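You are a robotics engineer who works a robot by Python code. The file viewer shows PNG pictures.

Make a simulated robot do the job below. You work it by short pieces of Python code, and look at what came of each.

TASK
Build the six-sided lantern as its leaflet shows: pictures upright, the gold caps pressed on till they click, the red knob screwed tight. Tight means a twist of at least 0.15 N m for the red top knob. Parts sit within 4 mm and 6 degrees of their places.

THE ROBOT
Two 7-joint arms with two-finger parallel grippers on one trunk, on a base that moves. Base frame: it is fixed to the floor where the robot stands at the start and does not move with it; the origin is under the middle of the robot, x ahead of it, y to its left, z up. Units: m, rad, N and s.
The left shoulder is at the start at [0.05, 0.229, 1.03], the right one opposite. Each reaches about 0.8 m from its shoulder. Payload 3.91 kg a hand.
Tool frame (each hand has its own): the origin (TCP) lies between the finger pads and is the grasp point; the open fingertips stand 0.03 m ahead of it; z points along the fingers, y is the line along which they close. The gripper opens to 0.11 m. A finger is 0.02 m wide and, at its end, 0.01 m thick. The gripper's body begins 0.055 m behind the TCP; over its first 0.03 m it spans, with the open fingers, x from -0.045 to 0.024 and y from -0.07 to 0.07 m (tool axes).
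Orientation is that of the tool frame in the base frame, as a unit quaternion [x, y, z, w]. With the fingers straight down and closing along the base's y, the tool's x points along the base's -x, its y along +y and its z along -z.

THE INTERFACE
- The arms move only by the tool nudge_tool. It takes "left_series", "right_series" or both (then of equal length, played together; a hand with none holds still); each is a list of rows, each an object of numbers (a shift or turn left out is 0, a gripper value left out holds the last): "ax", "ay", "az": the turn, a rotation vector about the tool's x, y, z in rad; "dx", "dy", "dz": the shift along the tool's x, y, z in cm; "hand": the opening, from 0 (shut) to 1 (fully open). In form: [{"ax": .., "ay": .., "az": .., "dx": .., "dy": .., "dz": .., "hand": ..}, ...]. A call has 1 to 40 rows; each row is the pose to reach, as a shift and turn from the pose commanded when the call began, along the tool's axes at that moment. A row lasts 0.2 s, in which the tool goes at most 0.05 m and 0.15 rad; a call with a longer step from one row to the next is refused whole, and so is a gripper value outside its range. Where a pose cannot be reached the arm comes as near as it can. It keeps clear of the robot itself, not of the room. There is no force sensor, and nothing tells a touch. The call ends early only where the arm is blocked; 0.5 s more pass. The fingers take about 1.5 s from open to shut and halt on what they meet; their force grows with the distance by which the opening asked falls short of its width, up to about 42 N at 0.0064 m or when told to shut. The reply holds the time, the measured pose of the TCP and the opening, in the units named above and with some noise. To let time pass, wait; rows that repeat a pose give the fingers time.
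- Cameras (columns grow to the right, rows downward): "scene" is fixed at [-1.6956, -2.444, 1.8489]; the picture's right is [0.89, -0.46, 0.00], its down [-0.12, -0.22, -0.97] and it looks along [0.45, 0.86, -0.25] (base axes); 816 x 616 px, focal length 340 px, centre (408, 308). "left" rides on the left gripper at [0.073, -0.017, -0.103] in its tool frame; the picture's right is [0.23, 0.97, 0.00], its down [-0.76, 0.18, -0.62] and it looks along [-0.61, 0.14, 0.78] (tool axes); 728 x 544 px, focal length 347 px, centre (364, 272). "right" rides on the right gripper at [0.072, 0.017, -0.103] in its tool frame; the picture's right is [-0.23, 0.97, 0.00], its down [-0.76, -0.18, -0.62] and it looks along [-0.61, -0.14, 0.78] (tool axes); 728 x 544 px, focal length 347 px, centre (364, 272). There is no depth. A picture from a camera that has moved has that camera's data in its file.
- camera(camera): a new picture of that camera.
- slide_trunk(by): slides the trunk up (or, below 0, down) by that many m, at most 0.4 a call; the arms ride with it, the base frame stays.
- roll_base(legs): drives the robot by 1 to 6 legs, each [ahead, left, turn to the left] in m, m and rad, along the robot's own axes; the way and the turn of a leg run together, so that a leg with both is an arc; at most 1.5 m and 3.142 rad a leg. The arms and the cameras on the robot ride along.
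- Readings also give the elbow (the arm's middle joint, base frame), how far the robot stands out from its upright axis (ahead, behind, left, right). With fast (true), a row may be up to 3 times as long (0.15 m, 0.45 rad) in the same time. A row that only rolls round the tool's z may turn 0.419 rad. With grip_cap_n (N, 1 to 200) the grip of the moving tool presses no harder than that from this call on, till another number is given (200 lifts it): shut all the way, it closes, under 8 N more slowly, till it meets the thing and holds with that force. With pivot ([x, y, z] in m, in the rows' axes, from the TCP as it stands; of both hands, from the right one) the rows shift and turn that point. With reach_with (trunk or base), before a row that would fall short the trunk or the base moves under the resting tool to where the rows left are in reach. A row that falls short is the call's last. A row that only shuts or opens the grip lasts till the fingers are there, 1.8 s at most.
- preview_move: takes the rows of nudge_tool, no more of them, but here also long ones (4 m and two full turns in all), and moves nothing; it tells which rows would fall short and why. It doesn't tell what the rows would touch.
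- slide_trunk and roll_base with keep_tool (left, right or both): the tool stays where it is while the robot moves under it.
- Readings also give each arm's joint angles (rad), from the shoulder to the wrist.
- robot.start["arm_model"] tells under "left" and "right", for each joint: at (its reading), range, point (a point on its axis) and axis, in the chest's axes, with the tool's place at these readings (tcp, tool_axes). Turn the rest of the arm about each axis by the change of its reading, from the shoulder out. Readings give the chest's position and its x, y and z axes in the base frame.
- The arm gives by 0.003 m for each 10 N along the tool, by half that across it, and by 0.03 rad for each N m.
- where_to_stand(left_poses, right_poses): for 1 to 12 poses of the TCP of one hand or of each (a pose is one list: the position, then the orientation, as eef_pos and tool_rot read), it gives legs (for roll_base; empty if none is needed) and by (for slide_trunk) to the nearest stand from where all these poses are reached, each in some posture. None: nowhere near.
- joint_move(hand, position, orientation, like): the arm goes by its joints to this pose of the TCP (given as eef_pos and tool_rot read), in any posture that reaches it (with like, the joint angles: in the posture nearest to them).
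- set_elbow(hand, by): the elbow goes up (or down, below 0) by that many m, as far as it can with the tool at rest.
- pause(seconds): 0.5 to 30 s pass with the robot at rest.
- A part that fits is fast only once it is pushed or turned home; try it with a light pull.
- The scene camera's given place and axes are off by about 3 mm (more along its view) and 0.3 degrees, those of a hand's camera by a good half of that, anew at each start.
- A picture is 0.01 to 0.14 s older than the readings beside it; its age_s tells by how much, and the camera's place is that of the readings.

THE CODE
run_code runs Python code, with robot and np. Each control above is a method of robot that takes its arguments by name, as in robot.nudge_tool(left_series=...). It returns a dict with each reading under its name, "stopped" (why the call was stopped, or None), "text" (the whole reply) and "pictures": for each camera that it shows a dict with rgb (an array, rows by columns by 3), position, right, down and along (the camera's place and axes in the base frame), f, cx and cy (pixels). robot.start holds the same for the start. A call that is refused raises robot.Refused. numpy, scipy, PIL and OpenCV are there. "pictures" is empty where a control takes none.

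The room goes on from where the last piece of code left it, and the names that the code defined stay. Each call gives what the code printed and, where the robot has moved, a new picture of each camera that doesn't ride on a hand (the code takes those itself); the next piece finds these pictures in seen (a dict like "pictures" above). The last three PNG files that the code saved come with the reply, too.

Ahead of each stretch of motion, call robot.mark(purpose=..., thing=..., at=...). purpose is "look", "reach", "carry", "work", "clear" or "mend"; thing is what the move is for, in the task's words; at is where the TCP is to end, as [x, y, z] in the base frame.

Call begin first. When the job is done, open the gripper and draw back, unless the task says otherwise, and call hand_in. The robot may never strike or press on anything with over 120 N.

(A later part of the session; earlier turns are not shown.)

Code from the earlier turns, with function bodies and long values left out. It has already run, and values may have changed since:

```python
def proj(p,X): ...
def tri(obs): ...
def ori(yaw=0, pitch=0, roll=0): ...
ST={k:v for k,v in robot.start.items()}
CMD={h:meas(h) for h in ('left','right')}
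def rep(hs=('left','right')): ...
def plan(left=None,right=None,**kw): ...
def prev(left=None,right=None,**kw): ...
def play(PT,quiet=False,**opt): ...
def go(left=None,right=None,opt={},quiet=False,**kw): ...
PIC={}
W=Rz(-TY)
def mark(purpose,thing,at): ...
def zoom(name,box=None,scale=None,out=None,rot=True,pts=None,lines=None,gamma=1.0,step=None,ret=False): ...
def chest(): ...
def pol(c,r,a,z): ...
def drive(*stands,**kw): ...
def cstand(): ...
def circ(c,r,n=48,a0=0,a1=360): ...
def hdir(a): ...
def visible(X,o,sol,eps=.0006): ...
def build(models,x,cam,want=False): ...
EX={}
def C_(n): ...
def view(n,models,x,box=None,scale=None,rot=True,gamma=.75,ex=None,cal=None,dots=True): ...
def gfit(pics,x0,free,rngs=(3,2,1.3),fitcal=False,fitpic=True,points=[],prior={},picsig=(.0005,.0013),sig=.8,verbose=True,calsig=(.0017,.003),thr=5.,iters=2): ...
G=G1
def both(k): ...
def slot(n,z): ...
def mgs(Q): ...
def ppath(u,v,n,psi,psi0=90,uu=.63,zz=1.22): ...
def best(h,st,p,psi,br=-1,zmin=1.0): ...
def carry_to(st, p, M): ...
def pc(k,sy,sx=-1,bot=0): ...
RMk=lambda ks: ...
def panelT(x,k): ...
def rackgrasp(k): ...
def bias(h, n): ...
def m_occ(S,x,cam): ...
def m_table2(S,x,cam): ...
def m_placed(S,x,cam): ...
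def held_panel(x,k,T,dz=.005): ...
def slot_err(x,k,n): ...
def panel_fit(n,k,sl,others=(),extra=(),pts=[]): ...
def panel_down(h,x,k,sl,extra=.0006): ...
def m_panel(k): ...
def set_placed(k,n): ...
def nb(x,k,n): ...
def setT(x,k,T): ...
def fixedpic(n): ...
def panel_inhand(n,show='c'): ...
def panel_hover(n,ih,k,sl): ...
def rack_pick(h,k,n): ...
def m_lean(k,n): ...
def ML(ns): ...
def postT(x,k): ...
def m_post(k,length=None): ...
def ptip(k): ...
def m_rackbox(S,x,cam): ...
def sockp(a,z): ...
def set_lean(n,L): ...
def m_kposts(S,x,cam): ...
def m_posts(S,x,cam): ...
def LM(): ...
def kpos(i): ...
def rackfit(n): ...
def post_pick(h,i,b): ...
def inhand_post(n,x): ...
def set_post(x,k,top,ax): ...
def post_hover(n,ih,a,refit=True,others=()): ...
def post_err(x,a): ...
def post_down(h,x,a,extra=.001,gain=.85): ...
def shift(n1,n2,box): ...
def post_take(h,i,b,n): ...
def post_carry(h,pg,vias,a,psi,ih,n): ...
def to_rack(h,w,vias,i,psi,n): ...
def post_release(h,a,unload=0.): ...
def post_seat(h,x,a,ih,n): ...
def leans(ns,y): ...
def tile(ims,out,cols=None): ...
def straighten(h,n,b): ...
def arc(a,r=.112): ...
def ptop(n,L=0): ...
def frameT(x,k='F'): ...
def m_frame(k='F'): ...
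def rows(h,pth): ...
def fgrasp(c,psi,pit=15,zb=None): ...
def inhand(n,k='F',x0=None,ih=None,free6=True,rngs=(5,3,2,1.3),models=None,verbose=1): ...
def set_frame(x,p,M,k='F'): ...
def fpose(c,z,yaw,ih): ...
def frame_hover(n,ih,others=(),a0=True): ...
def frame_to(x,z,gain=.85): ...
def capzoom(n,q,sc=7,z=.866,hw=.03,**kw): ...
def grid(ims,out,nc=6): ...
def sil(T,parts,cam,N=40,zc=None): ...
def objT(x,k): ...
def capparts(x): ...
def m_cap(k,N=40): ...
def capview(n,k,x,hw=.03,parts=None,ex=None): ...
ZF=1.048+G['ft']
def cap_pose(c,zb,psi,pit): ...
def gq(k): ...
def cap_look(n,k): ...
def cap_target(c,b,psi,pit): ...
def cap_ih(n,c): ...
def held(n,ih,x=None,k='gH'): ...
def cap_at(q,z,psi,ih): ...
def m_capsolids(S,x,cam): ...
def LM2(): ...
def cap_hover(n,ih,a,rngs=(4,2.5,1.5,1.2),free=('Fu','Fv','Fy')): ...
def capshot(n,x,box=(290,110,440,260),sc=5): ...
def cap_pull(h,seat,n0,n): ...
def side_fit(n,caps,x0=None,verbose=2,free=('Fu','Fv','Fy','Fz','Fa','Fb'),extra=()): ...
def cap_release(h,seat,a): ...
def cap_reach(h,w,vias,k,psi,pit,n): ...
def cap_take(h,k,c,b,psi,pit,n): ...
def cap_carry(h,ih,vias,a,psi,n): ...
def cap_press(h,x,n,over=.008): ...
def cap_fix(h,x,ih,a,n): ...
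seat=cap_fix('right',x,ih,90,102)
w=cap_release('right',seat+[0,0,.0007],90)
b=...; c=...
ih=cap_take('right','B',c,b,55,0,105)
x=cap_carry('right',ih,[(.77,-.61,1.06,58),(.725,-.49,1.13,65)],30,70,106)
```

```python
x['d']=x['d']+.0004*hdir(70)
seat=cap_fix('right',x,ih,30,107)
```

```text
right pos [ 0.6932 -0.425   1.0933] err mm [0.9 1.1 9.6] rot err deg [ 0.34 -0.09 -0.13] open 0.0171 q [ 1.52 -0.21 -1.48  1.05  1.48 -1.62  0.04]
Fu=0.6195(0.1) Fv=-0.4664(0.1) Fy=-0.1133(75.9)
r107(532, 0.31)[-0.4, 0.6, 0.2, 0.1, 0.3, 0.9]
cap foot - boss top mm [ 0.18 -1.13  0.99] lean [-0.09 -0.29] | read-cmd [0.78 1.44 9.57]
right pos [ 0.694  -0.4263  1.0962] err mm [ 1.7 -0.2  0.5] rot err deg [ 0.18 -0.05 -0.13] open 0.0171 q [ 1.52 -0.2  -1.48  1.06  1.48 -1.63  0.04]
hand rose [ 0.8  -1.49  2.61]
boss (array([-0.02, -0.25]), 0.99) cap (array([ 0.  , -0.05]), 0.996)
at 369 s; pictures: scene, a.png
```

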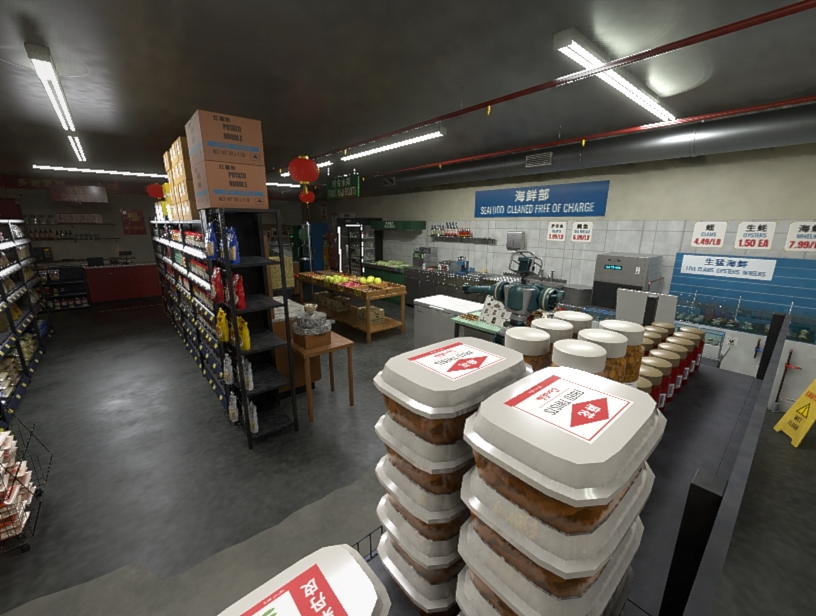

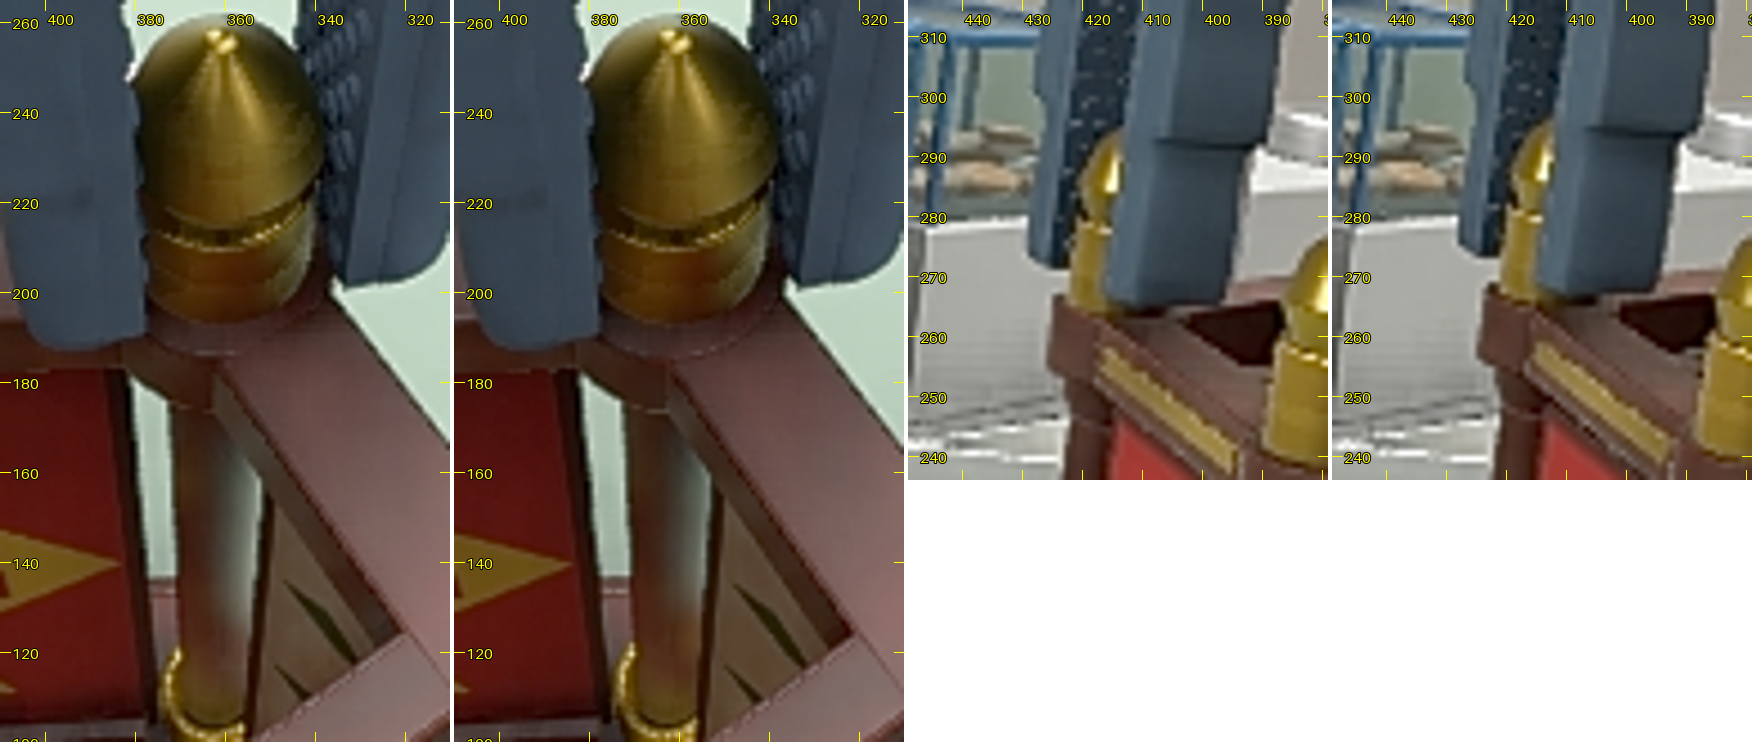

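```python
def seen_in(X,top=14):
    o=[]
    for n in PIC:
        if n[0]=='f' or 'tcp' not in PIC[n]: continue
        c=C_(n);X=np.array(X);d=X-c['position']
        if d@c['along']<.05: continue
        uv=proj(c,X)
        if 10<uv[0]<718 and 10<uv[1]<370 and visible(X[None],c['position'],build([],G,c,True).sol)[0]: o.append((round(float(np.linalg.norm(d)),2),n,round(np.degrees(np.arcsin(-d[2]/np.linalg.norm(d)))),n in EX))
    o.sort();return o[:top]
oR=seen_in([1.005,-.55,.87],24);oK=seen_in([.76,-1.05,.865],18);print(oR);print(oK)
grid([capzoom(a[1],(1.005,-.55),z=.87,hw=.085) for a in oR[:18]],'a');grid([capzoom(a[1],(.76,-1.05),z=.865,hw=.07) for a in oK[:18]],'b')
```

```text
[(0.32, 'r45', 63, False), (0.32, 'r52', 62, True), (0.33, 'r56', 59, True), (0.35, 'l70', 53, True), (0.35, 'r44', 65, True), (0.35, 'r51', 65, True), (0.36, 'r55b', 62, True), (0.37, 'l66', 49, True), (0.38, 'l69', 56, True), (0.39, 'l62', 47, True), (0.39, 'r46', 65, True), (0.4, 'l65', 52, True), (0.41, 'l61', 50, True), (0.49, 'r107', 42, True), (0.49, 'r108', 43, False), (0.5, 'r106', 44, True), (0.55, 'r97', 36, True), (0.55, 'r98', 37, False), (0.56, 'l68', 34, True), (0.56, 'r102', 34, True), (0.56, 'r103', 34, False), (0.56, 'r96', 38, True), (0.57, 'r101', 35, True), (0.58, 'l67', 36, True)]
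[(0.76, 'l71', 27, True), (0.78, 'l73', 30, True), (0.82, 'l10', 23, True), (0.82, 'l11', 23, True), (0.82, 'l12', 23, False), (0.82, 'l7', 23, True), (0.82, 'l8', 23, True), (0.82, 'l9', 23, True), (0.99, 'l101', 16, False), (0.99, 'l102', 16, False), (0.99, 'l103', 16, False), (0.99, 'l104', 16, True), (0.99, 'l106', 16, False), (0.99, 'l107', 16, False), (0.99, 'l108', 16, False), (0.99, 'l91', 16, False), (0.99, 'l92', 16, True), (0.99, 'l93', 16, False)]
at 369 s; pictures: a.png, b.png
```

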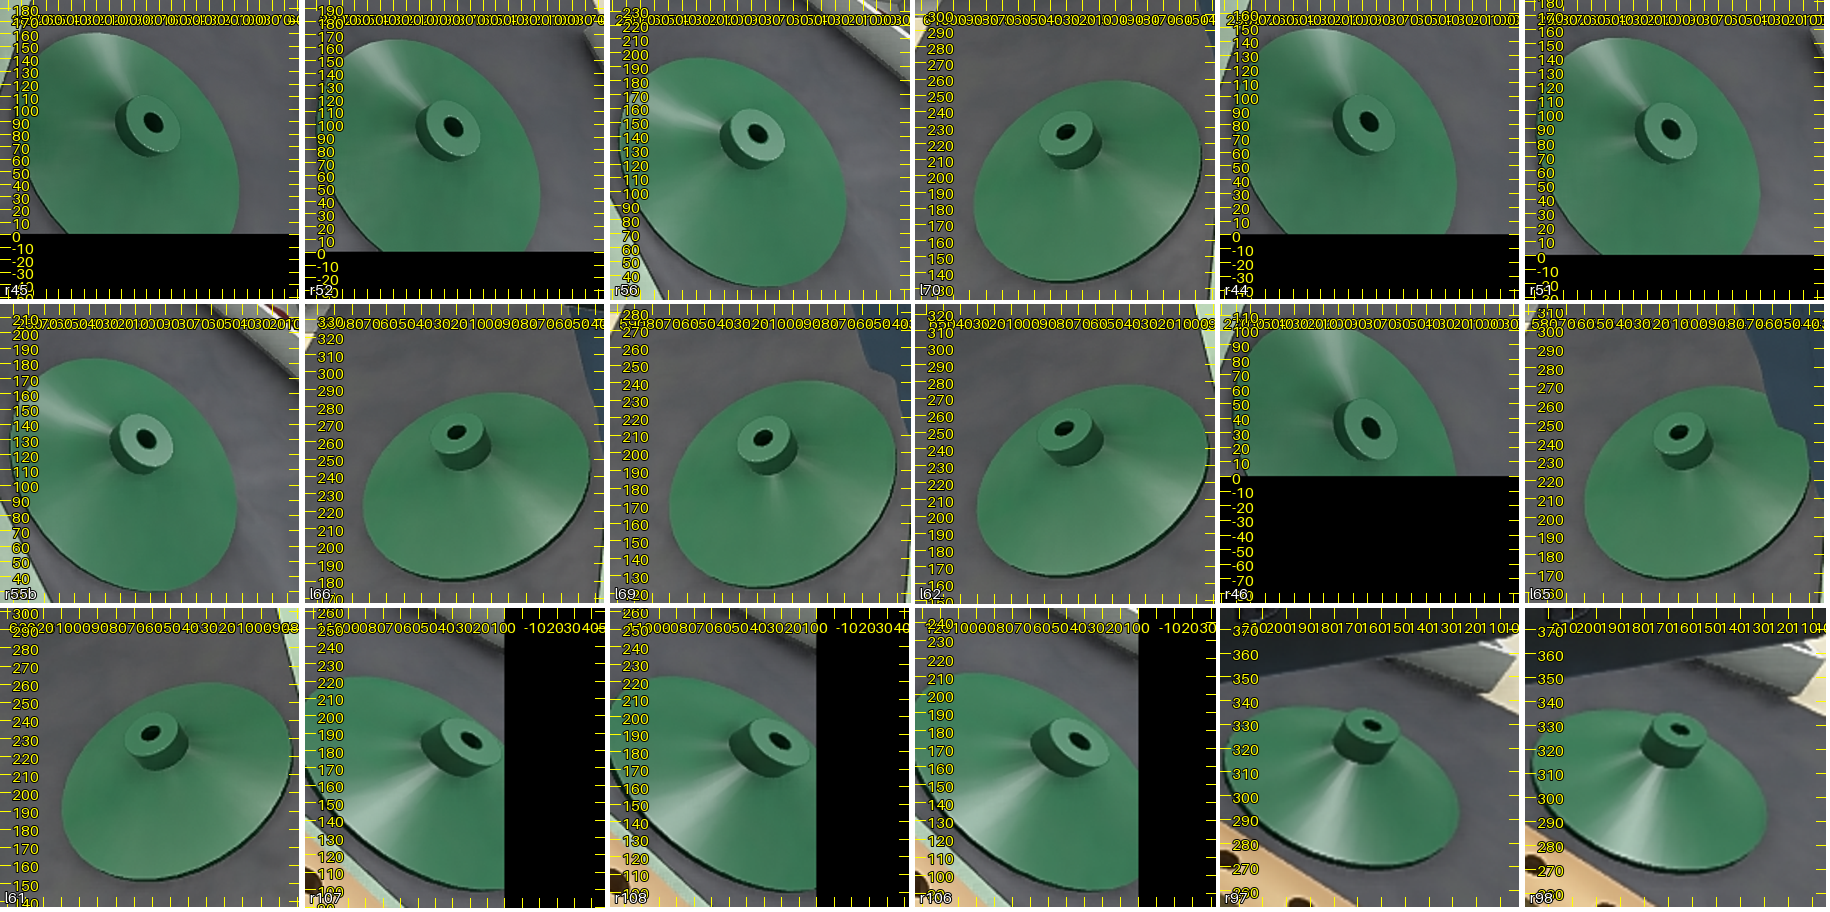

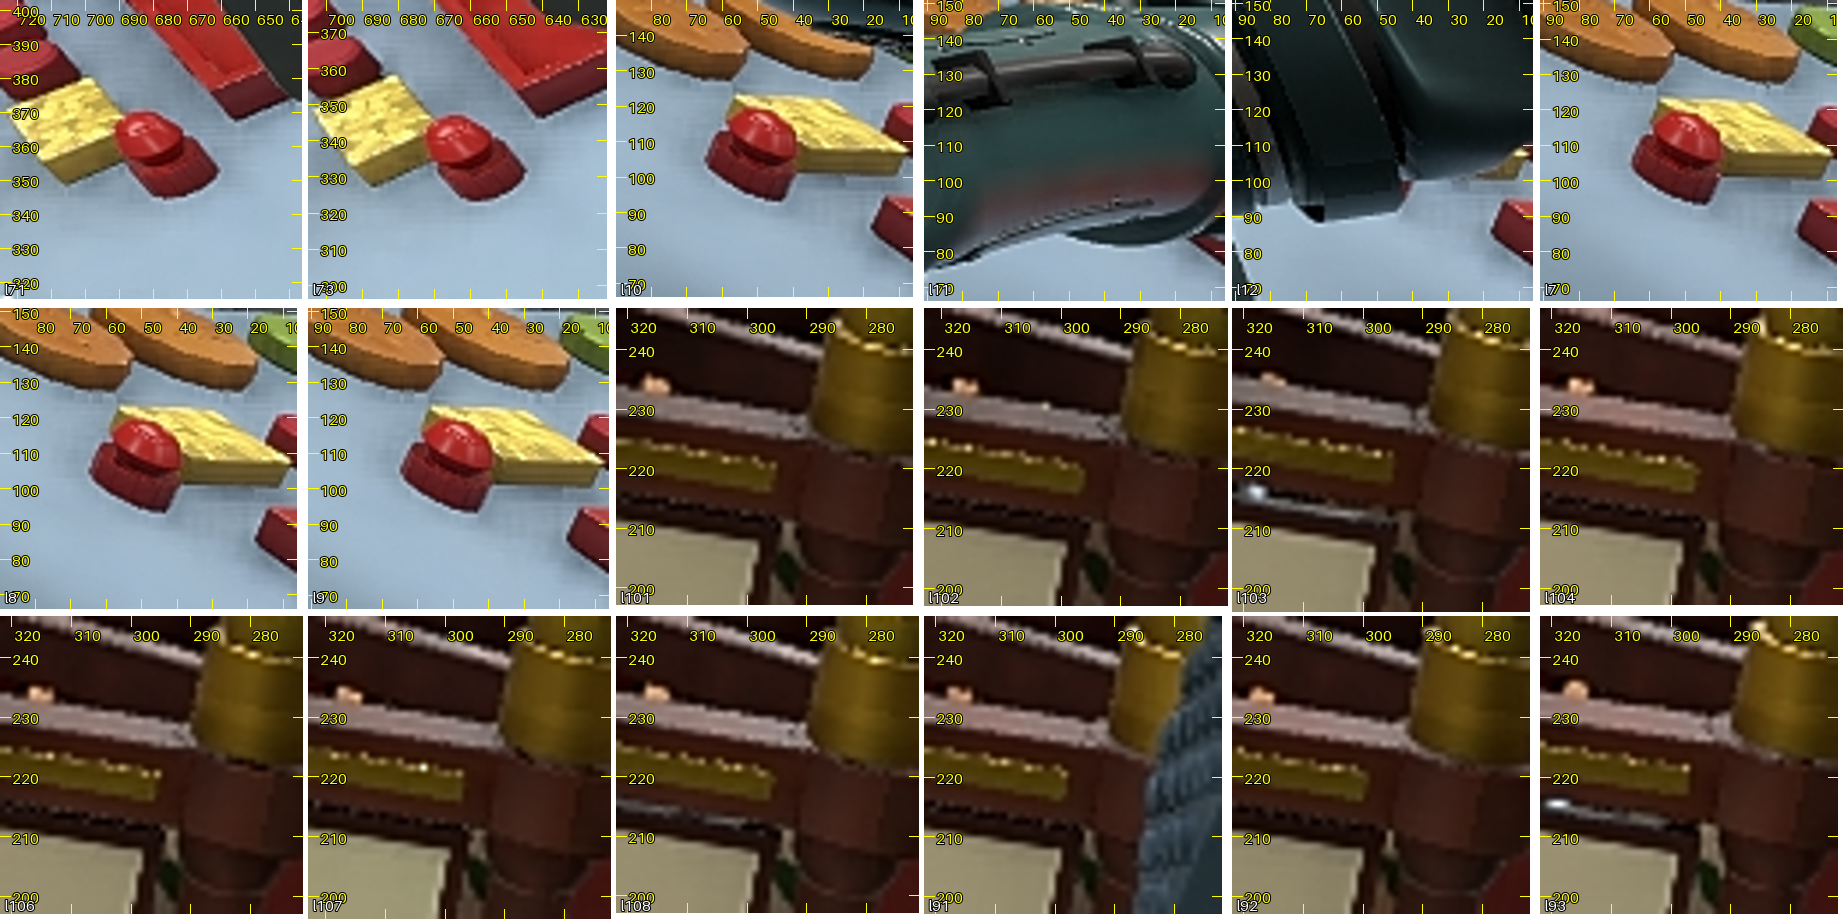

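```python
def m_roof(k='R'):
    def f(S,x,cam):
        T=objT(x,k);F=lambda X:X@T[1].T+T[0]
        cp=T[1].T@(cam['position']-T[0]);a0=np.degrees(np.arctan2(cp[1],cp[0]))
        S.curve(F(circ((0,0,x['Re']),x['Rr'],48,0,352.5)),'rim')
        S.curve(F(circ((0,0,0),x['Rr'],16,a0-60,a0+60)),'rim')
        S.cyl((0,0),x['Rh'],x['Rz1'],x['Rz2'],cam,3,24,0,'hub',T=T)
        S.curve(F(circ((0,0,x['Rz1']),x['Rh'],10,a0-65,a0+65)),'hub')
        S.curve(F(circ((0,0,x['Rz2']),x['Rb'],14,0,334)),'hole')
        if S.want:
            an=np.linspace(0,2*np.pi,16,endpoint=False);s=(x['Rr']-x['Rh'])/(x['Rz1']-x['Re']);N=np.stack([np.cos(an),np.sin(an),s+0*an],1);nr=np.hypot(1,s)
            D=np.full(16,x['Rr']*.97+s*x['Re'])/nr;N=np.vstack([N/nr,[0,0,-1],[0,0,1]]);D=np.concatenate([D,[-x['Re'],x['Rz1']]]);N=N@T[1].T;S.sol.append((N,D+N@T[0]))
    return f
def knobparts(x): return [[(x['nr'],0),(x['nr'],x['nh'])],[(x['nr1'],x['nh']+.001),(x['nr2'],x['nz2']),(x['nr3'],x['nz3']),(x['nr4'],x['nz4'])]]
def m_knob(k='N',N=48):
    def f(S,x,cam): S.curve(sil(objT(x,k),knobparts(x),cam,N),'knob')
    return f
X,e=tri([(C_('r56'),*proj(C_('r56'),np.array([1.005,-.55,.888]))),(C_('l70'),*proj(C_('l70'),np.array([1.005,-.55,.888])))])
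y=dict(G);y.update(Ru=1.002,Rv=-.548,Rz=G['zt'],Re=.002,Rr=.06,Rh=.0135,Rz1=.028,Rz2=.040,Rb=.0047)
ns=['r52','r56','l70','r55b','l66','l69','r97','r44']
y,_,_=gfit({n:[m_roof()] for n in ns},y,['Ru','Rv','Rr'],rngs=(8,5,3),fitpic=False)
y,_,_=gfit({n:[m_roof()] for n in ns},y,['Ru','Rv','Rr','Rh','Rz2'],rngs=(4,3,2),fitpic=False)
y,_,ex=gfit({n:[m_roof()] for n in ns},y,['Ru','Rv','Rr','Rh','Rz2','Rz1','Re','Rb'],rngs=(2,1.5,1.2),fitpic=False)
y.update(Nu=.76,Nv=-1.045,Nz=G['zt'],nr=.015,nh=.014,nr1=.008,nr2=.013,nz2=.021,nr3=.010,nz3=.028,nr4=.004,nz4=.032)
ks=['l71','l73','l10']
y,_,_=gfit({n:[m_knob()] for n in ks},y,['Nu','Nv'],rngs=(5,3,2),fitpic=False)
y,_,_=gfit({n:[m_knob()] for n in ks},y,['Nu','Nv','nr','nh','nr2','nz2','nr3','nz4'],rngs=(2,1.5),fitpic=False,prior={k:(y[k],.002) for k in['nr','nh','nr2','nz2','nr3','nz4']})
def roofview(n,x,hw=.075,ex=None):
    c=C_(n);X=objT(x,'R')[0]+[0,0,.015];uv=proj(c,X);r=hw*347/((X-c['position'])@c['along']);return view(n,[m_roof()],x,(uv[0]-r,uv[1]-r,uv[0]+r,uv[1]+r),220/r,ex=ex)
grid([roofview(n,y) for n in['r56','l70','r97','r55b']]+[capview(n,'N',y,.03,knobparts(y)) for n in ks],'a',4)
```

```text
Ru=0.9961(0.1) Rv=-0.5457(0.1) Rr=0.0635(0.1)
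r52(61, 1.13)  r56(89, 1.21)  l70(99, 1.19)  r55b(98, 0.94)  l66(93, 0.96)  l69(102, 0.98)  r97(99, 0.93)  r44(54, 1.15)
Ru=0.9946(0.1) Rv=-0.5451(0.1) Rr=0.0637(0.1) Rh=0.0135(0.1) Rz2=0.0444(0.1)
r52(103, 0.57)  r56(117, 0.61)  l70(105, 0.83)  r55b(118, 0.34)  l66(95, 0.65)  l69(103, 0.72)  r97(88, 0.65)  r44(97, 0.87)
Ru=0.9937(0.1) Rv=-0.5451(0.0) Rr=0.0637(0.1) Rh=0.0135(0.1) Rz2=0.0454(0.1) Rz1=0.0294(0.2) Re=0.0052(0.2) Rb=0.0049(0.1)
r52(100, 0.29)  r56(110, 0.33)  l70(109, 0.18)  r55b(114, 0.22)  l66(96, 0.2)  l69(103, 0.17)  r97(93, 0.32)  r44(95, 0.22)
Nu=0.7575(0.2) Nv=-1.0424(0.4)
l71(31, 0.21)  l73(46, 0.45)  l10(46, 0.39)
Nu=0.7575(0.2) Nv=-1.0422(0.4) nr=0.0146(0.2) nh=0.0135(0.6) nr2=0.0123(0.4) nz2=0.0212(0.8) nr3=0.0103(0.4) nz4=0.0340(0.5)
l71(31, 0.1)  l73(48, 0.22)  l10(47, 0.16)
at 369 s; pictures: a.png
```

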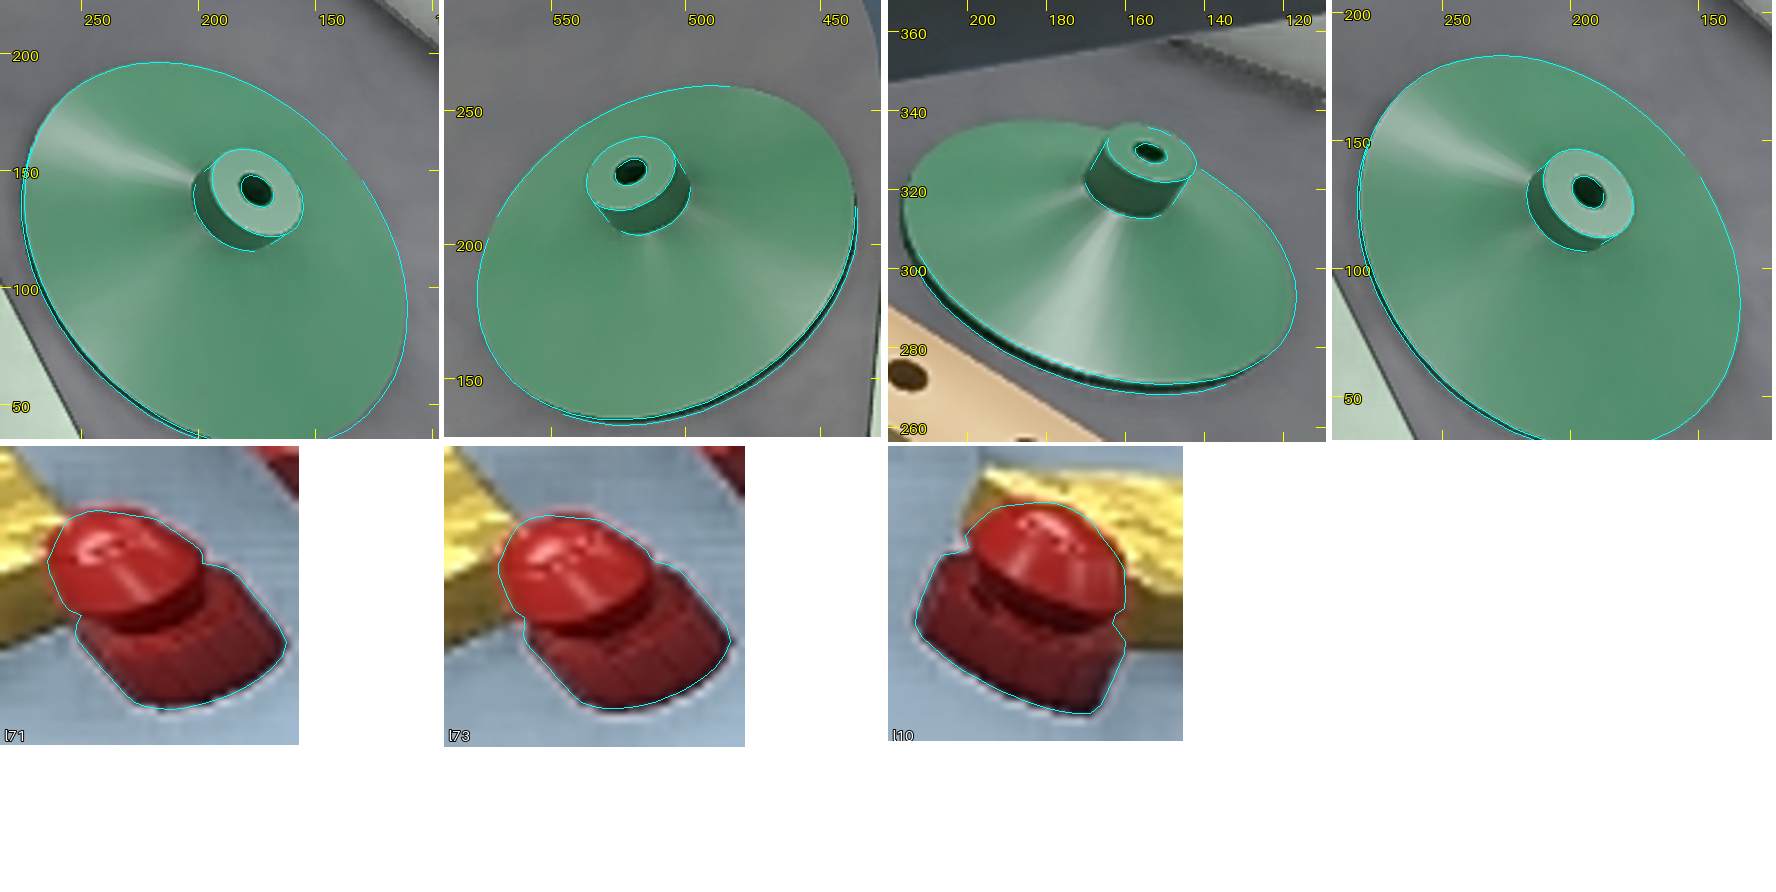

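```python
G.update({k:y[k] for k in y if k in('Ru','Rv','Rz','Re','Rr','Rh','Rz1','Rz2','Rb') or k[0] in 'Nn'})
S3=(.255,-.52,25.);st=S3+(1.277,)
def lantern_pts():
    P=[]
    for a in range(30,360,60):
        for z in np.linspace(.86,1.06,11): P.append(pol((G['cu'],G['cv']),.097 if z>1.04 else .121 if z<.88 else .092,a,z));P.append(pol((G['cu'],G['cv']),.082 if z>.88 else .105,a+30,z))
        P.append(pol((G['cu'],G['cv']),.094,a,1.083));P.append(sockp(a,1.094))
    P.append([G['cu'],G['cv'],1.114]);return np.array(P)
LP=lantern_pts()
def segd(a,b,P):
    t=np.clip((P-a)@(b-a)/((b-a)@(b-a)),0,1);return np.linalg.norm(P-a-t[:,None]*(b-a),axis=1).min()
def boxd(p,M,lo,hi,P):
    q=(P-p)@M;return np.linalg.norm(np.maximum(0,np.maximum(np.array(lo)-q,q-np.array(hi))),axis=1).min()
def clear(p,M,E=None,P=None):
    P=LP if P is None else P;w=p-.19*M[:,2]
    o=dict(body=boxd(p,M,[-.045,-.07,-.085],[.024,.07,-.055],P),back=boxd(p,M,[-.06,-.07,-.2],[.10,.07,-.085],P),fing=boxd(p,M,[-.012,-.045,-.055],[.012,.045,.03],P))
    if E is not None: o['fore_axis']=segd(np.array(E),w,P)
    return {k:round(float(v),3) for k,v in o.items()}
def shoulder(h):
    c,C=chest();return c+C@np.array([.05,.229 if h=='left' else -.229,0])
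for psi,pit in[(150,25),(160,25),(140,25),(150,20),(150,30)]:
    p,M=cap_pose(gq('A'),G['zt'],psi,pit);m,q,E=best('right',st,p,M);print(psi,pit,m,q,E,clear(p,M,E))
p,M=cap_pose(sockp(330,0),ZF,150,25);m,q,E=best('right',st,p,M);print('330',m,q,E,clear(p,M,E))
def roof_pose(c,zb,psi,pit):
    M=ori(psi,pit);th=np.radians(pit);hc=.038;ht=.0315+.005*np.sin(th)
    return np.array([c[0],c[1],zb+hc])-M[:,2]*(.03-(hc-ht)/np.cos(th)),M
for psi,pit in[(15,15),(15,20),(30,20)]: print('roof',psi,pit,best('right',st,*roof_pose((G['Ru'],G['Rv']),G['zt'],psi,pit)))
for psi in(15,50,90,120):
    for z in(ZF,1.125): print('place',psi,z,best('right',st,*roof_pose((G['cu'],G['cv']),z,psi,18)))
for psi in(-60,0,60,120,180): print('knob',psi,best('right',st,[G['Nu'],G['Nv'],.883],psi),best('right',st,[G['cu'],G['cv'],1.14],psi))
print(best('left',st,*CMD['left']))
```

```text
150 25 0.8 [ 1.24  0.42 -1.74  0.97  1.96 -1.2  -1.77] [ 0.69 -0.69  1.18] {'body': 0.029, 'back': 0.029, 'fing': 0.021, 'fore_axis': 0.096}
160 25 0.74 [ 1.27  0.35 -1.8   0.87  2.01 -1.27 -1.96] [ 0.69 -0.67  1.18] {'body': 0.041, 'back': 0.04, 'fing': 0.021, 'fore_axis': 0.091}
140 25 0.87 [ 1.21  0.48 -1.67  1.06  1.88 -1.14 -1.57] [ 0.69 -0.71  1.17] {'body': 0.019, 'back': 0.019, 'fing': 0.022, 'fore_axis': 0.098}
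150 20 0.83 [ 1.25  0.43 -1.73  1.05  1.83 -1.18 -1.66] [ 0.69 -0.69  1.18] {'body': 0.022, 'back': 0.018, 'fing': 0.021, 'fore_axis': 0.087}
150 30 0.76 [ 1.23  0.39 -1.75  0.87  2.07 -1.24 -1.88] [ 0.69 -0.68  1.18] {'body': 0.037, 'back': 0.039, 'fing': 0.021, 'fore_axis': 0.101}
330 0.68 [ 1.79  0.92 -1.89  1.83  2.1  -1.3  -1.4 ] [ 0.68 -0.84  1.32] {'body': 0.059, 'back': 0.089, 'fing': 0.0, 'fore_axis': 0.194}
roof 15 15 (0.61, array([ 1.37,  0.46, -1.93,  0.65,  1.72, -0.91,  0.39]), array([ 0.7 , -0.7 ,  1.21]))
roof 15 20 (0.78, array([ 1.32,  0.56, -1.78,  0.82,  1.45, -0.87,  0.55]), array([ 0.7 , -0.73,  1.2 ]))
roof 30 20 (0.76, array([ 1.32,  0.58, -1.8 ,  0.79,  1.62, -0.82,  0.16]), array([ 0.7 , -0.73,  1.21]))
place 15 1.059787005344646 (0.17, array([ 2.54,  0.27, -2.39,  2.34,  1.73, -0.78,  1.9 ]), array([ 0.59, -0.69,  1.52]))
place 15 1.125 (0.22, array([ 2.69,  0.36, -2.31,  2.29,  2.01, -0.91,  1.64]), array([ 0.57, -0.73,  1.54]))
place 50 1.059787005344646 (0.13, array([ 2.48,  0.48, -2.4 ,  2.39,  1.63, -0.72,  1.23]), array([ 0.62, -0.75,  1.49]))
place 50 1.125 (0.18, array([ 2.69,  0.51, -2.37,  2.34,  2.  , -0.79,  0.95]), array([ 0.58, -0.78,  1.52]))
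place 90 1.059787005344646 (0.2, array([ 2.38,  0.68, -2.36,  2.31,  1.86, -0.73,  0.19]), array([ 0.64, -0.8 ,  1.45]))
place 90 1.125 (0.25, array([ 2.5 ,  0.73, -2.26,  2.26,  2.09, -0.9 ,  0.07]), array([ 0.62, -0.82,  1.46]))
place 120 1.059787005344646 (0.32, array([ 2.22,  0.75, -2.22,  2.19,  2.04, -0.9 , -0.52]), array([ 0.66, -0.8 ,  1.41]))
place 120 1.125 (0.37, array([ 2.39,  0.75, -2.19,  2.14,  2.25, -1.02, -0.6 ]), array([ 0.64, -0.81,  1.44]))
knob -60 (0.67, array([-0.48,  1.1 ,  0.44,  1.15,  1.22, -1.33,  0.9 ]), array([ 0.47, -0.98,  1.15])) (0.26, array([ 2.37,  0.46, -2.26,  2.13,  2.11, -1.04,  2.75]), array([ 0.64, -0.73,  1.47]))
knob 0 (0.67, array([-0.48,  1.1 ,  0.44,  1.15,  1.22, -1.33, -0.15]), array([ 0.47, -0.98,  1.15])) (0.39, array([ 2.26,  0.53, -2.14,  2.13,  2.02, -1.15,  1.76]), array([ 0.66, -0.74,  1.45]))
knob 60 (0.67, array([-0.48,  1.1 ,  0.44,  1.15,  1.22, -1.33, -1.2 ]), array([ 0.47, -0.98,  1.15])) (0.39, array([ 2.26,  0.53, -2.14,  2.13,  2.02, -1.15,  0.72]), array([ 0.66, -0.74,  1.45]))
knob 120 (0.67, array([-0.48,  1.1 ,  0.44,  1.15,  1.22, -1.33, -2.25]), array([ 0.47, -0.98,  1.15])) (0.39, array([ 2.26,  0.53, -2.14,  2.13,  2.02, -1.15, -0.33]), array([ 0.66, -0.74,  1.45]))
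knob 180 (0.04, array([-0.41,  1.03,  0.5 ,  1.15,  1.11, -1.4 ,  2.96]), array([ 0.47, -0.97,  1.13])) (0.39, array([ 2.26,  0.53, -2.14,  2.13,  2.02, -1.15, -1.38]), array([ 0.66, -0.74,  1.45]))
(0.36, array([ 0.54,  0.72, -0.37,  2.15,  1.58, -1.63, -0.63]), array([ 0.24, -0.05,  1.08]))
at 369 s; pictures: none, as the robot has not moved
```

```python
w=cap_release('right',seat+[0,0,.001],30)
pA,MA=cap_pose(gq('A'),G['zt'],155,27);mark('reach','gold cap',pA)
w=w+[([.725,-.44,1.15],ori(95,6))]
r=prev(right=w);assert 'every row' in r['text']
go(right=w);c0={h:CMD[h] for h in CMD}
drive(S3,keep_tool='both');rep(['left','right']);print({h:np.round((CMD[h][0]-c0[h][0])*1e3,1) for h in CMD},cstand(),W@ST['right_elbow'],W@ST['left_elbow'])
both(109);y=side_fit('l109',[30,90,150,210,270],verbose=2)
tile([zoom('l109',(180,60,560,340),2.4,ret=True,gamma=.8),zoom('r109',(100,0,620,380),1.8,ret=True,gamma=.8)],'a')
```

```text
right opening 0.0389 t 370.3
every row is in reach
right pos [ 0.7264 -0.4404  1.1496] err mm [ 1.4 -0.4 -0.4] rot err deg [0.   0.11 0.1 ] open 0.0389 q [ 1.62 -0.16 -1.4   0.98  1.57 -1.64 -0.52]
base None [ 0.2517 -0.5179 25.5028] stands out [0.52, 0.295, 0.565, 0.468]
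left pos [ 0.5299 -0.2441  1.1098] err mm [0. 0. 0.] rot err deg [0. 0. 0.] open 0.11 q [ 1.68  1.12 -1.8   2.14  2.07 -0.87 -0.83]
right pos [ 0.725  -0.4373  1.1505] err mm [0. 0. 0.] rot err deg [0. 0. 0.] open 0.0389 q [ 1.52  0.65 -1.32  1.77  1.58 -1.68 -0.1 ]
{'left': array([-0.1,  0.9, -0.2]), 'right': array([0. , 2.7, 0.5])} (np.float64(0.25515173038404243), np.float64(-0.5196143324447747), np.float64(25.40211185952951), np.float64(1.2808)) [ 0.7021 -0.7529  1.2743] [0.2247 0.0201 1.2932]
Fu=0.6198(0.2) Fv=-0.4670(0.4) Fy=-0.1454(194.5) Fz=1.0468(0.2) Fa=0.0023(1.9) Fb=-0.0012(1.9)
l109(962, 0.29)[-1.0, 0.1, -0.7, -0.4, 1.9, 0.5]
30 cap foot - boss top mm [0.11 0.11 0.38]
90 cap foot - boss top mm [0.12 0.14 0.04]
150 cap foot - boss top mm [0.36 0.12 0.32]
210 cap foot - boss top mm [0.26 0.04 0.39]
270 cap foot - boss top mm [0.48 0.19 0.39]
at 376 s; pictures: scene, a.png
```

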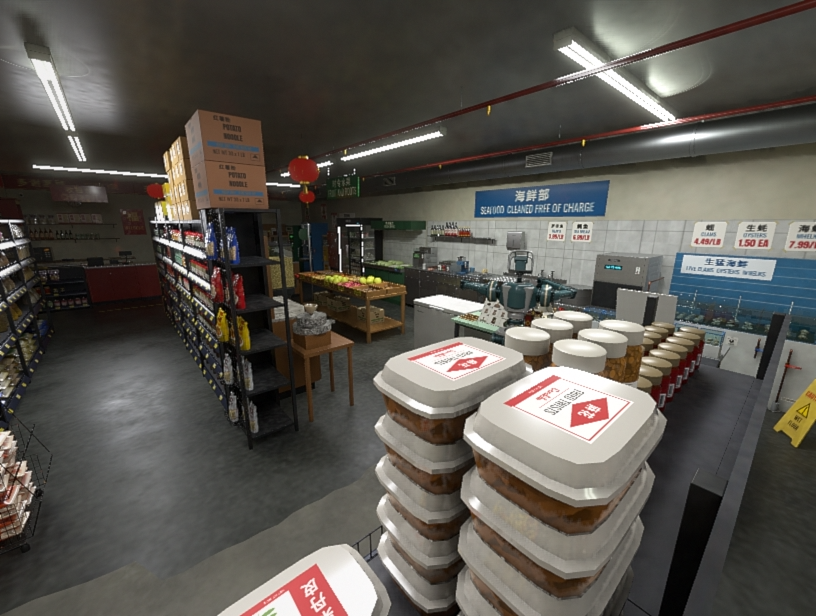

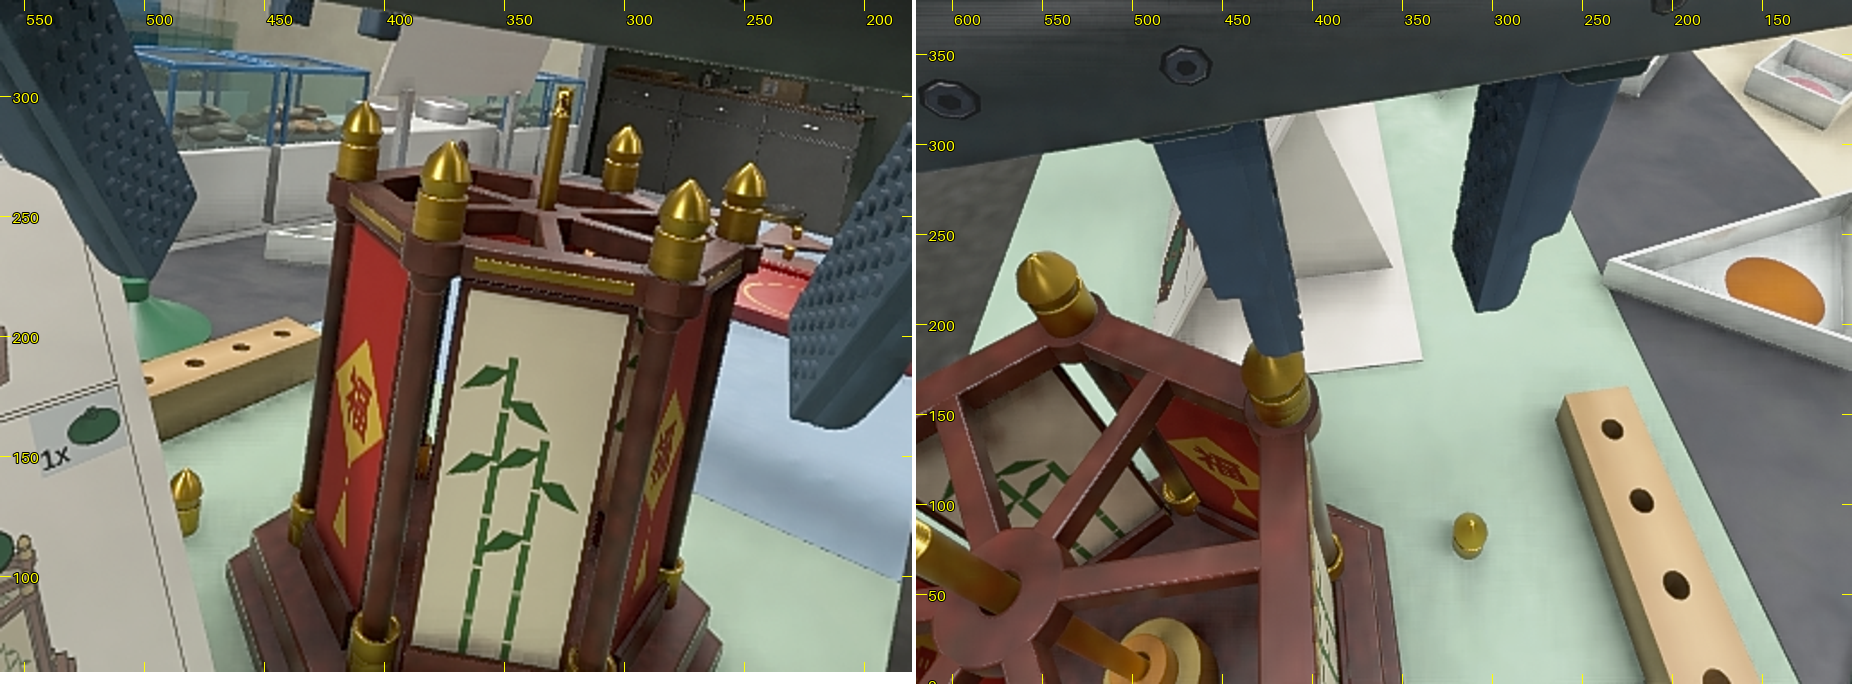

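```python
w=[([.785,-.44,1.135],ori(138,19),.36),(pA+[.012,-.004,.17],MA),(pA+[.002,0,.085],MA),(pA+[0,0,.028],MA,None,.025)]
PT=plan(right=w)
for p,M,g in PT['right']: print(np.round(p,3),clear(p,M))
r=prev(right=w+[(pA,None)]);assert 'every row' in r['text']
assert min(min(clear(p,M).values()) for p,M,g in PT['right'])>.015
play(PT);both(110);E=W@ST['right_elbow'];print(E,clear(*CMD['right'],E))
c,b,y=cap_look('r110','A')
tile([zoom('l110',(180,60,560,340),2.4,ret=True,gamma=.8),zoom('r110',(100,0,620,380),1.8,ret=True,gamma=.8)],'a')
```

```text
[ 0.73  -0.438  1.149] {'body': 0.099, 'back': 0.126, 'fing': 0.027}
[ 0.739 -0.438  1.147] {'body': 0.103, 'back': 0.129, 'fing': 0.027}
[ 0.748 -0.438  1.145] {'body': 0.102, 'back': 0.127, 'fing': 0.029}
[ 0.757 -0.439  1.142] {'body': 0.1, 'back': 0.128, 'fing': 0.033}
[ 0.766 -0.439  1.14 ] {'body': 0.101, 'back': 0.13, 'fing': 0.04}
[ 0.775 -0.44   1.138] {'body': 0.104, 'back': 0.133, 'fing': 0.048}
[ 0.784 -0.44   1.135] {'body': 0.109, 'back': 0.137, 'fing': 0.058}
[ 0.787 -0.436  1.11 ] {'body': 0.093, 'back': 0.121, 'fing': 0.049}
[ 0.79  -0.431  1.082] {'body': 0.078, 'back': 0.103, 'fing': 0.046}
[ 0.793 -0.426  1.053] {'body': 0.068, 'back': 0.087, 'fing': 0.051}
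[ 0.788 -0.424  1.014] {'body': 0.051, 'back': 0.063, 'fing': 0.047}
[ 0.784 -0.423  0.976] {'body': 0.041, 'back': 0.045, 'fing': 0.043}
[ 0.782 -0.422  0.949] {'body': 0.039, 'back': 0.04, 'fing': 0.042}
[ 0.781 -0.422  0.925] {'body': 0.038, 'back': 0.039, 'fing': 0.031}
[ 0.781 -0.422  0.913] {'body': 0.038, 'back': 0.038, 'fing': 0.023}
every row is in reach
right pos [ 0.782  -0.4214  0.911 ] err mm [ 1.   1.  -1.7] rot err deg [-0.03 -0.01  0.08] open 0.0389 q [ 1.1   0.41 -1.33  0.95  1.66 -1.46 -1.82]
[ 0.6787 -0.6872  1.151 ] {'body': 0.038, 'back': 0.038, 'fing': 0.023, 'fore_axis': 0.095}
gAu=0.7731(0.1) gAv=-0.4177(0.1)
r110(60, 0.17)
A seen - known mm [1.23 0.43] read - cmd [ 1.37  1.   -1.45]
at 380 s; pictures: scene, a.png
```

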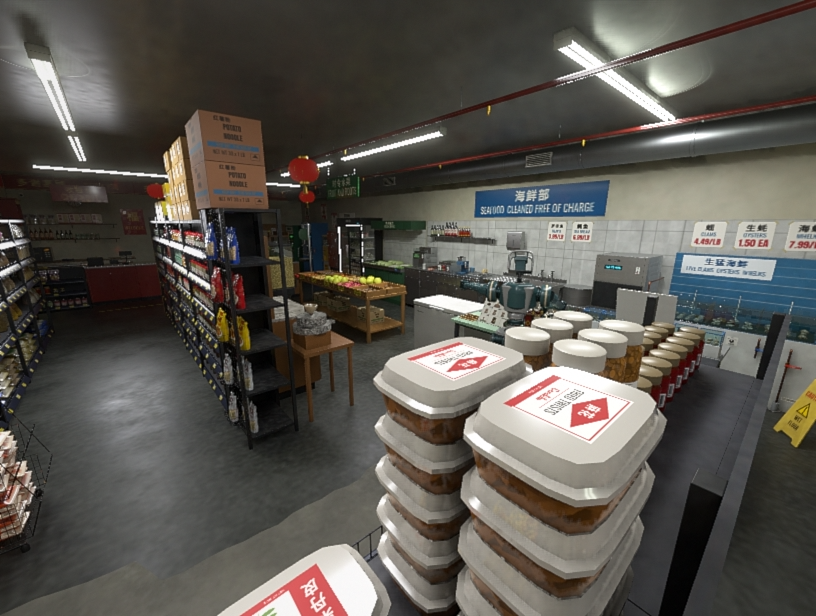

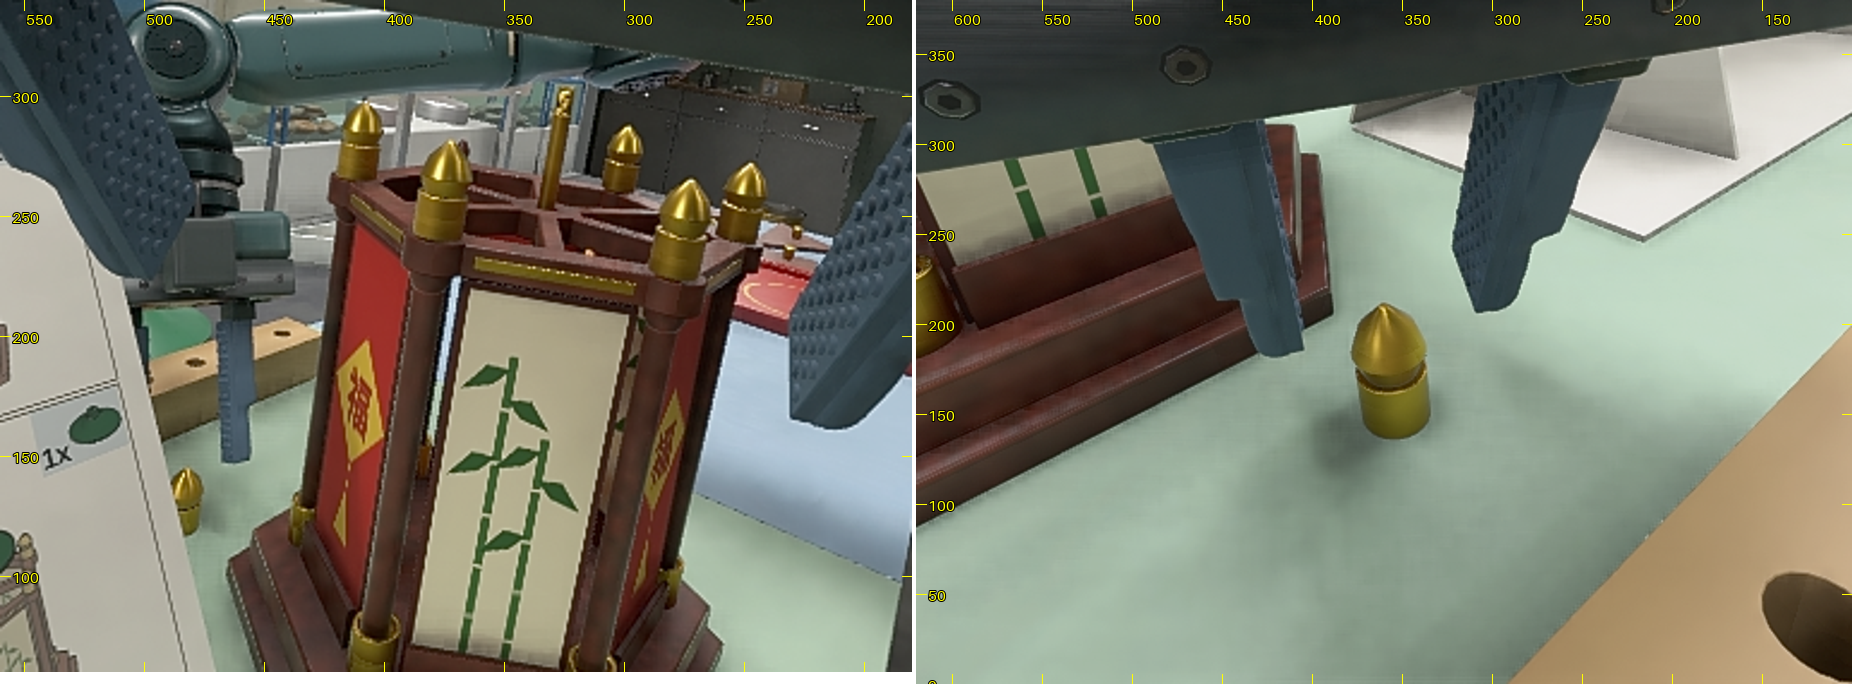

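```python
ih=cap_take('right','A',c,b,155,27,111)
x=cap_carry('right',ih,[(.792,-.43,1.03,155),(.775,-.465,1.115,153),(.735,-.505,1.13,150)],330,150,112)
```

```text
right pos [ 0.7834 -0.4226  0.8852] err mm [ 2.4  0.3 -0.2] rot err deg [0.   0.1  0.08] open 0.0389 q [ 1.07  0.37 -1.33  0.86  1.64 -1.43 -1.87]
gAu=0.7734(0.2) gAv=-0.4182(0.1)
r111(58, 0.26)
A seen - known mm [ 1.54 -0.02] read - cmd [ 2.1   0.54 -0.33]
cap foot in tool mm [ 6.14  0.29 35.33]
right opening 0.0167 t 381.5
every row is in reach
right pos [ 0.7045 -0.5149  1.1144] err mm [ 1.5 -0.1  0.1] rot err deg [-0.15 -0.11 -0.13] open 0.0163 q [ 1.27  0.92 -1.17  1.81  1.89 -1.64 -1.27]
Fu=0.6198(0.2) Fv=-0.4673(0.1) Fy=-0.2428(115.9)
r112(419, 0.4)[0.1, 0.4, 1.1, -2.5, -0.4, 0.7]
cap foot - boss top mm [ 1.1   1.77 20.65] lean [0.03 0.03] | read-cmd [1.5  0.27 0.24]
at 384 s; pictures: scene, a.png
```

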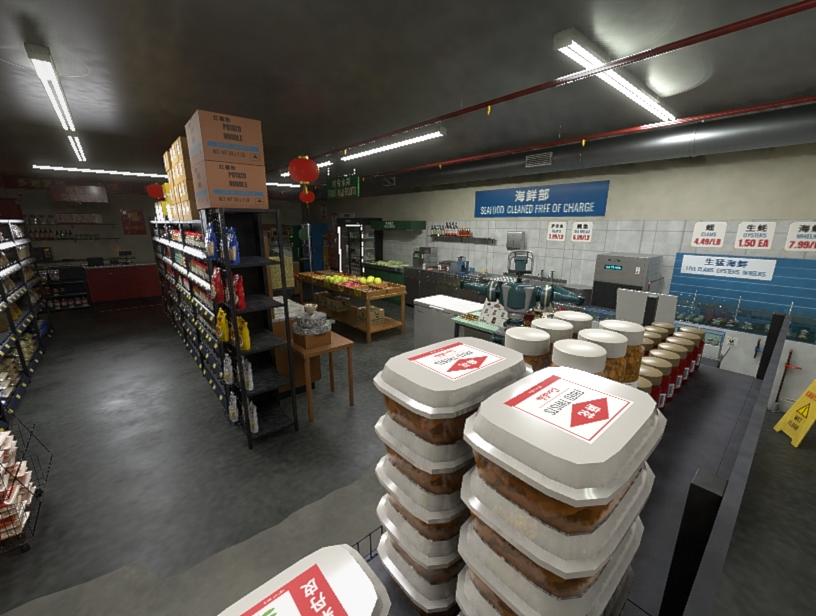

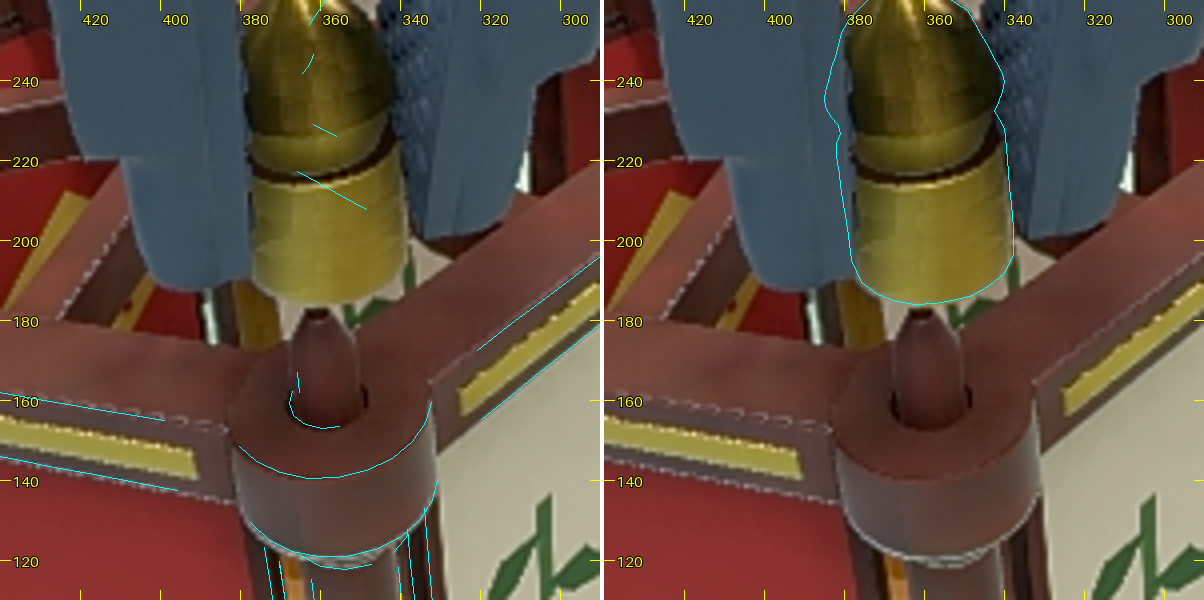

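```python
def cap_press(h,x,n,F=28.):
    p0,M0=CMD[h];d=x['d'];seat=p0-d*[.95,.95,1];ov=M0@np.diag([.00015,.00015,.0003])@M0.T@np.array([0,0,-F]);print('over',ov*1e3)
    mark('work','gold cap',seat)
    w=[(seat+[0,0,d[2]-.002],None,None,.003),(seat+[0,0,.002],None,None,.005),(seat,None,None,.0025),(seat+ov,None,None,.0025)]
    go(**{h:w},ease=False);both(n);return seat
seat=cap_fix('right',x,ih,330,113)
```

```text
over [-1.4733  0.8506 -7.5311]
right pos [ 0.7016 -0.5149  1.0941] err mm [1.1 0.7 8. ] rot err deg [-0.05 -0.15 -0.15] open 0.0163 q [ 1.23  0.93 -1.18  1.81  1.86 -1.61 -1.3 ]
Fu=0.6202(0.2) Fv=-0.4675(0.2) Fy=-0.2534(149.8)
r113(414, 0.47)[0.2, -0.0, -0.1, -1.3, -0.8, -0.2]
cap foot - boss top mm [-1.07  0.94  0.06] lean [-0.13 -0.09] | read-cmd [1.32 0.86 7.87]
right pos [ 0.7029 -0.5151  1.0972] err mm [ 1.   1.4 -0.4] rot err deg [-0.08 -0.02 -0.01] open 0.0163 q [ 1.23  0.93 -1.18  1.82  1.86 -1.61 -1.29]
hand rose [ 0.83 -0.16  3.36]
boss (array([-0.28,  0.49]), 0.806) cap (array([0.07, 0.06]), 0.991)
at 387 s; pictures: scene, a.png
```

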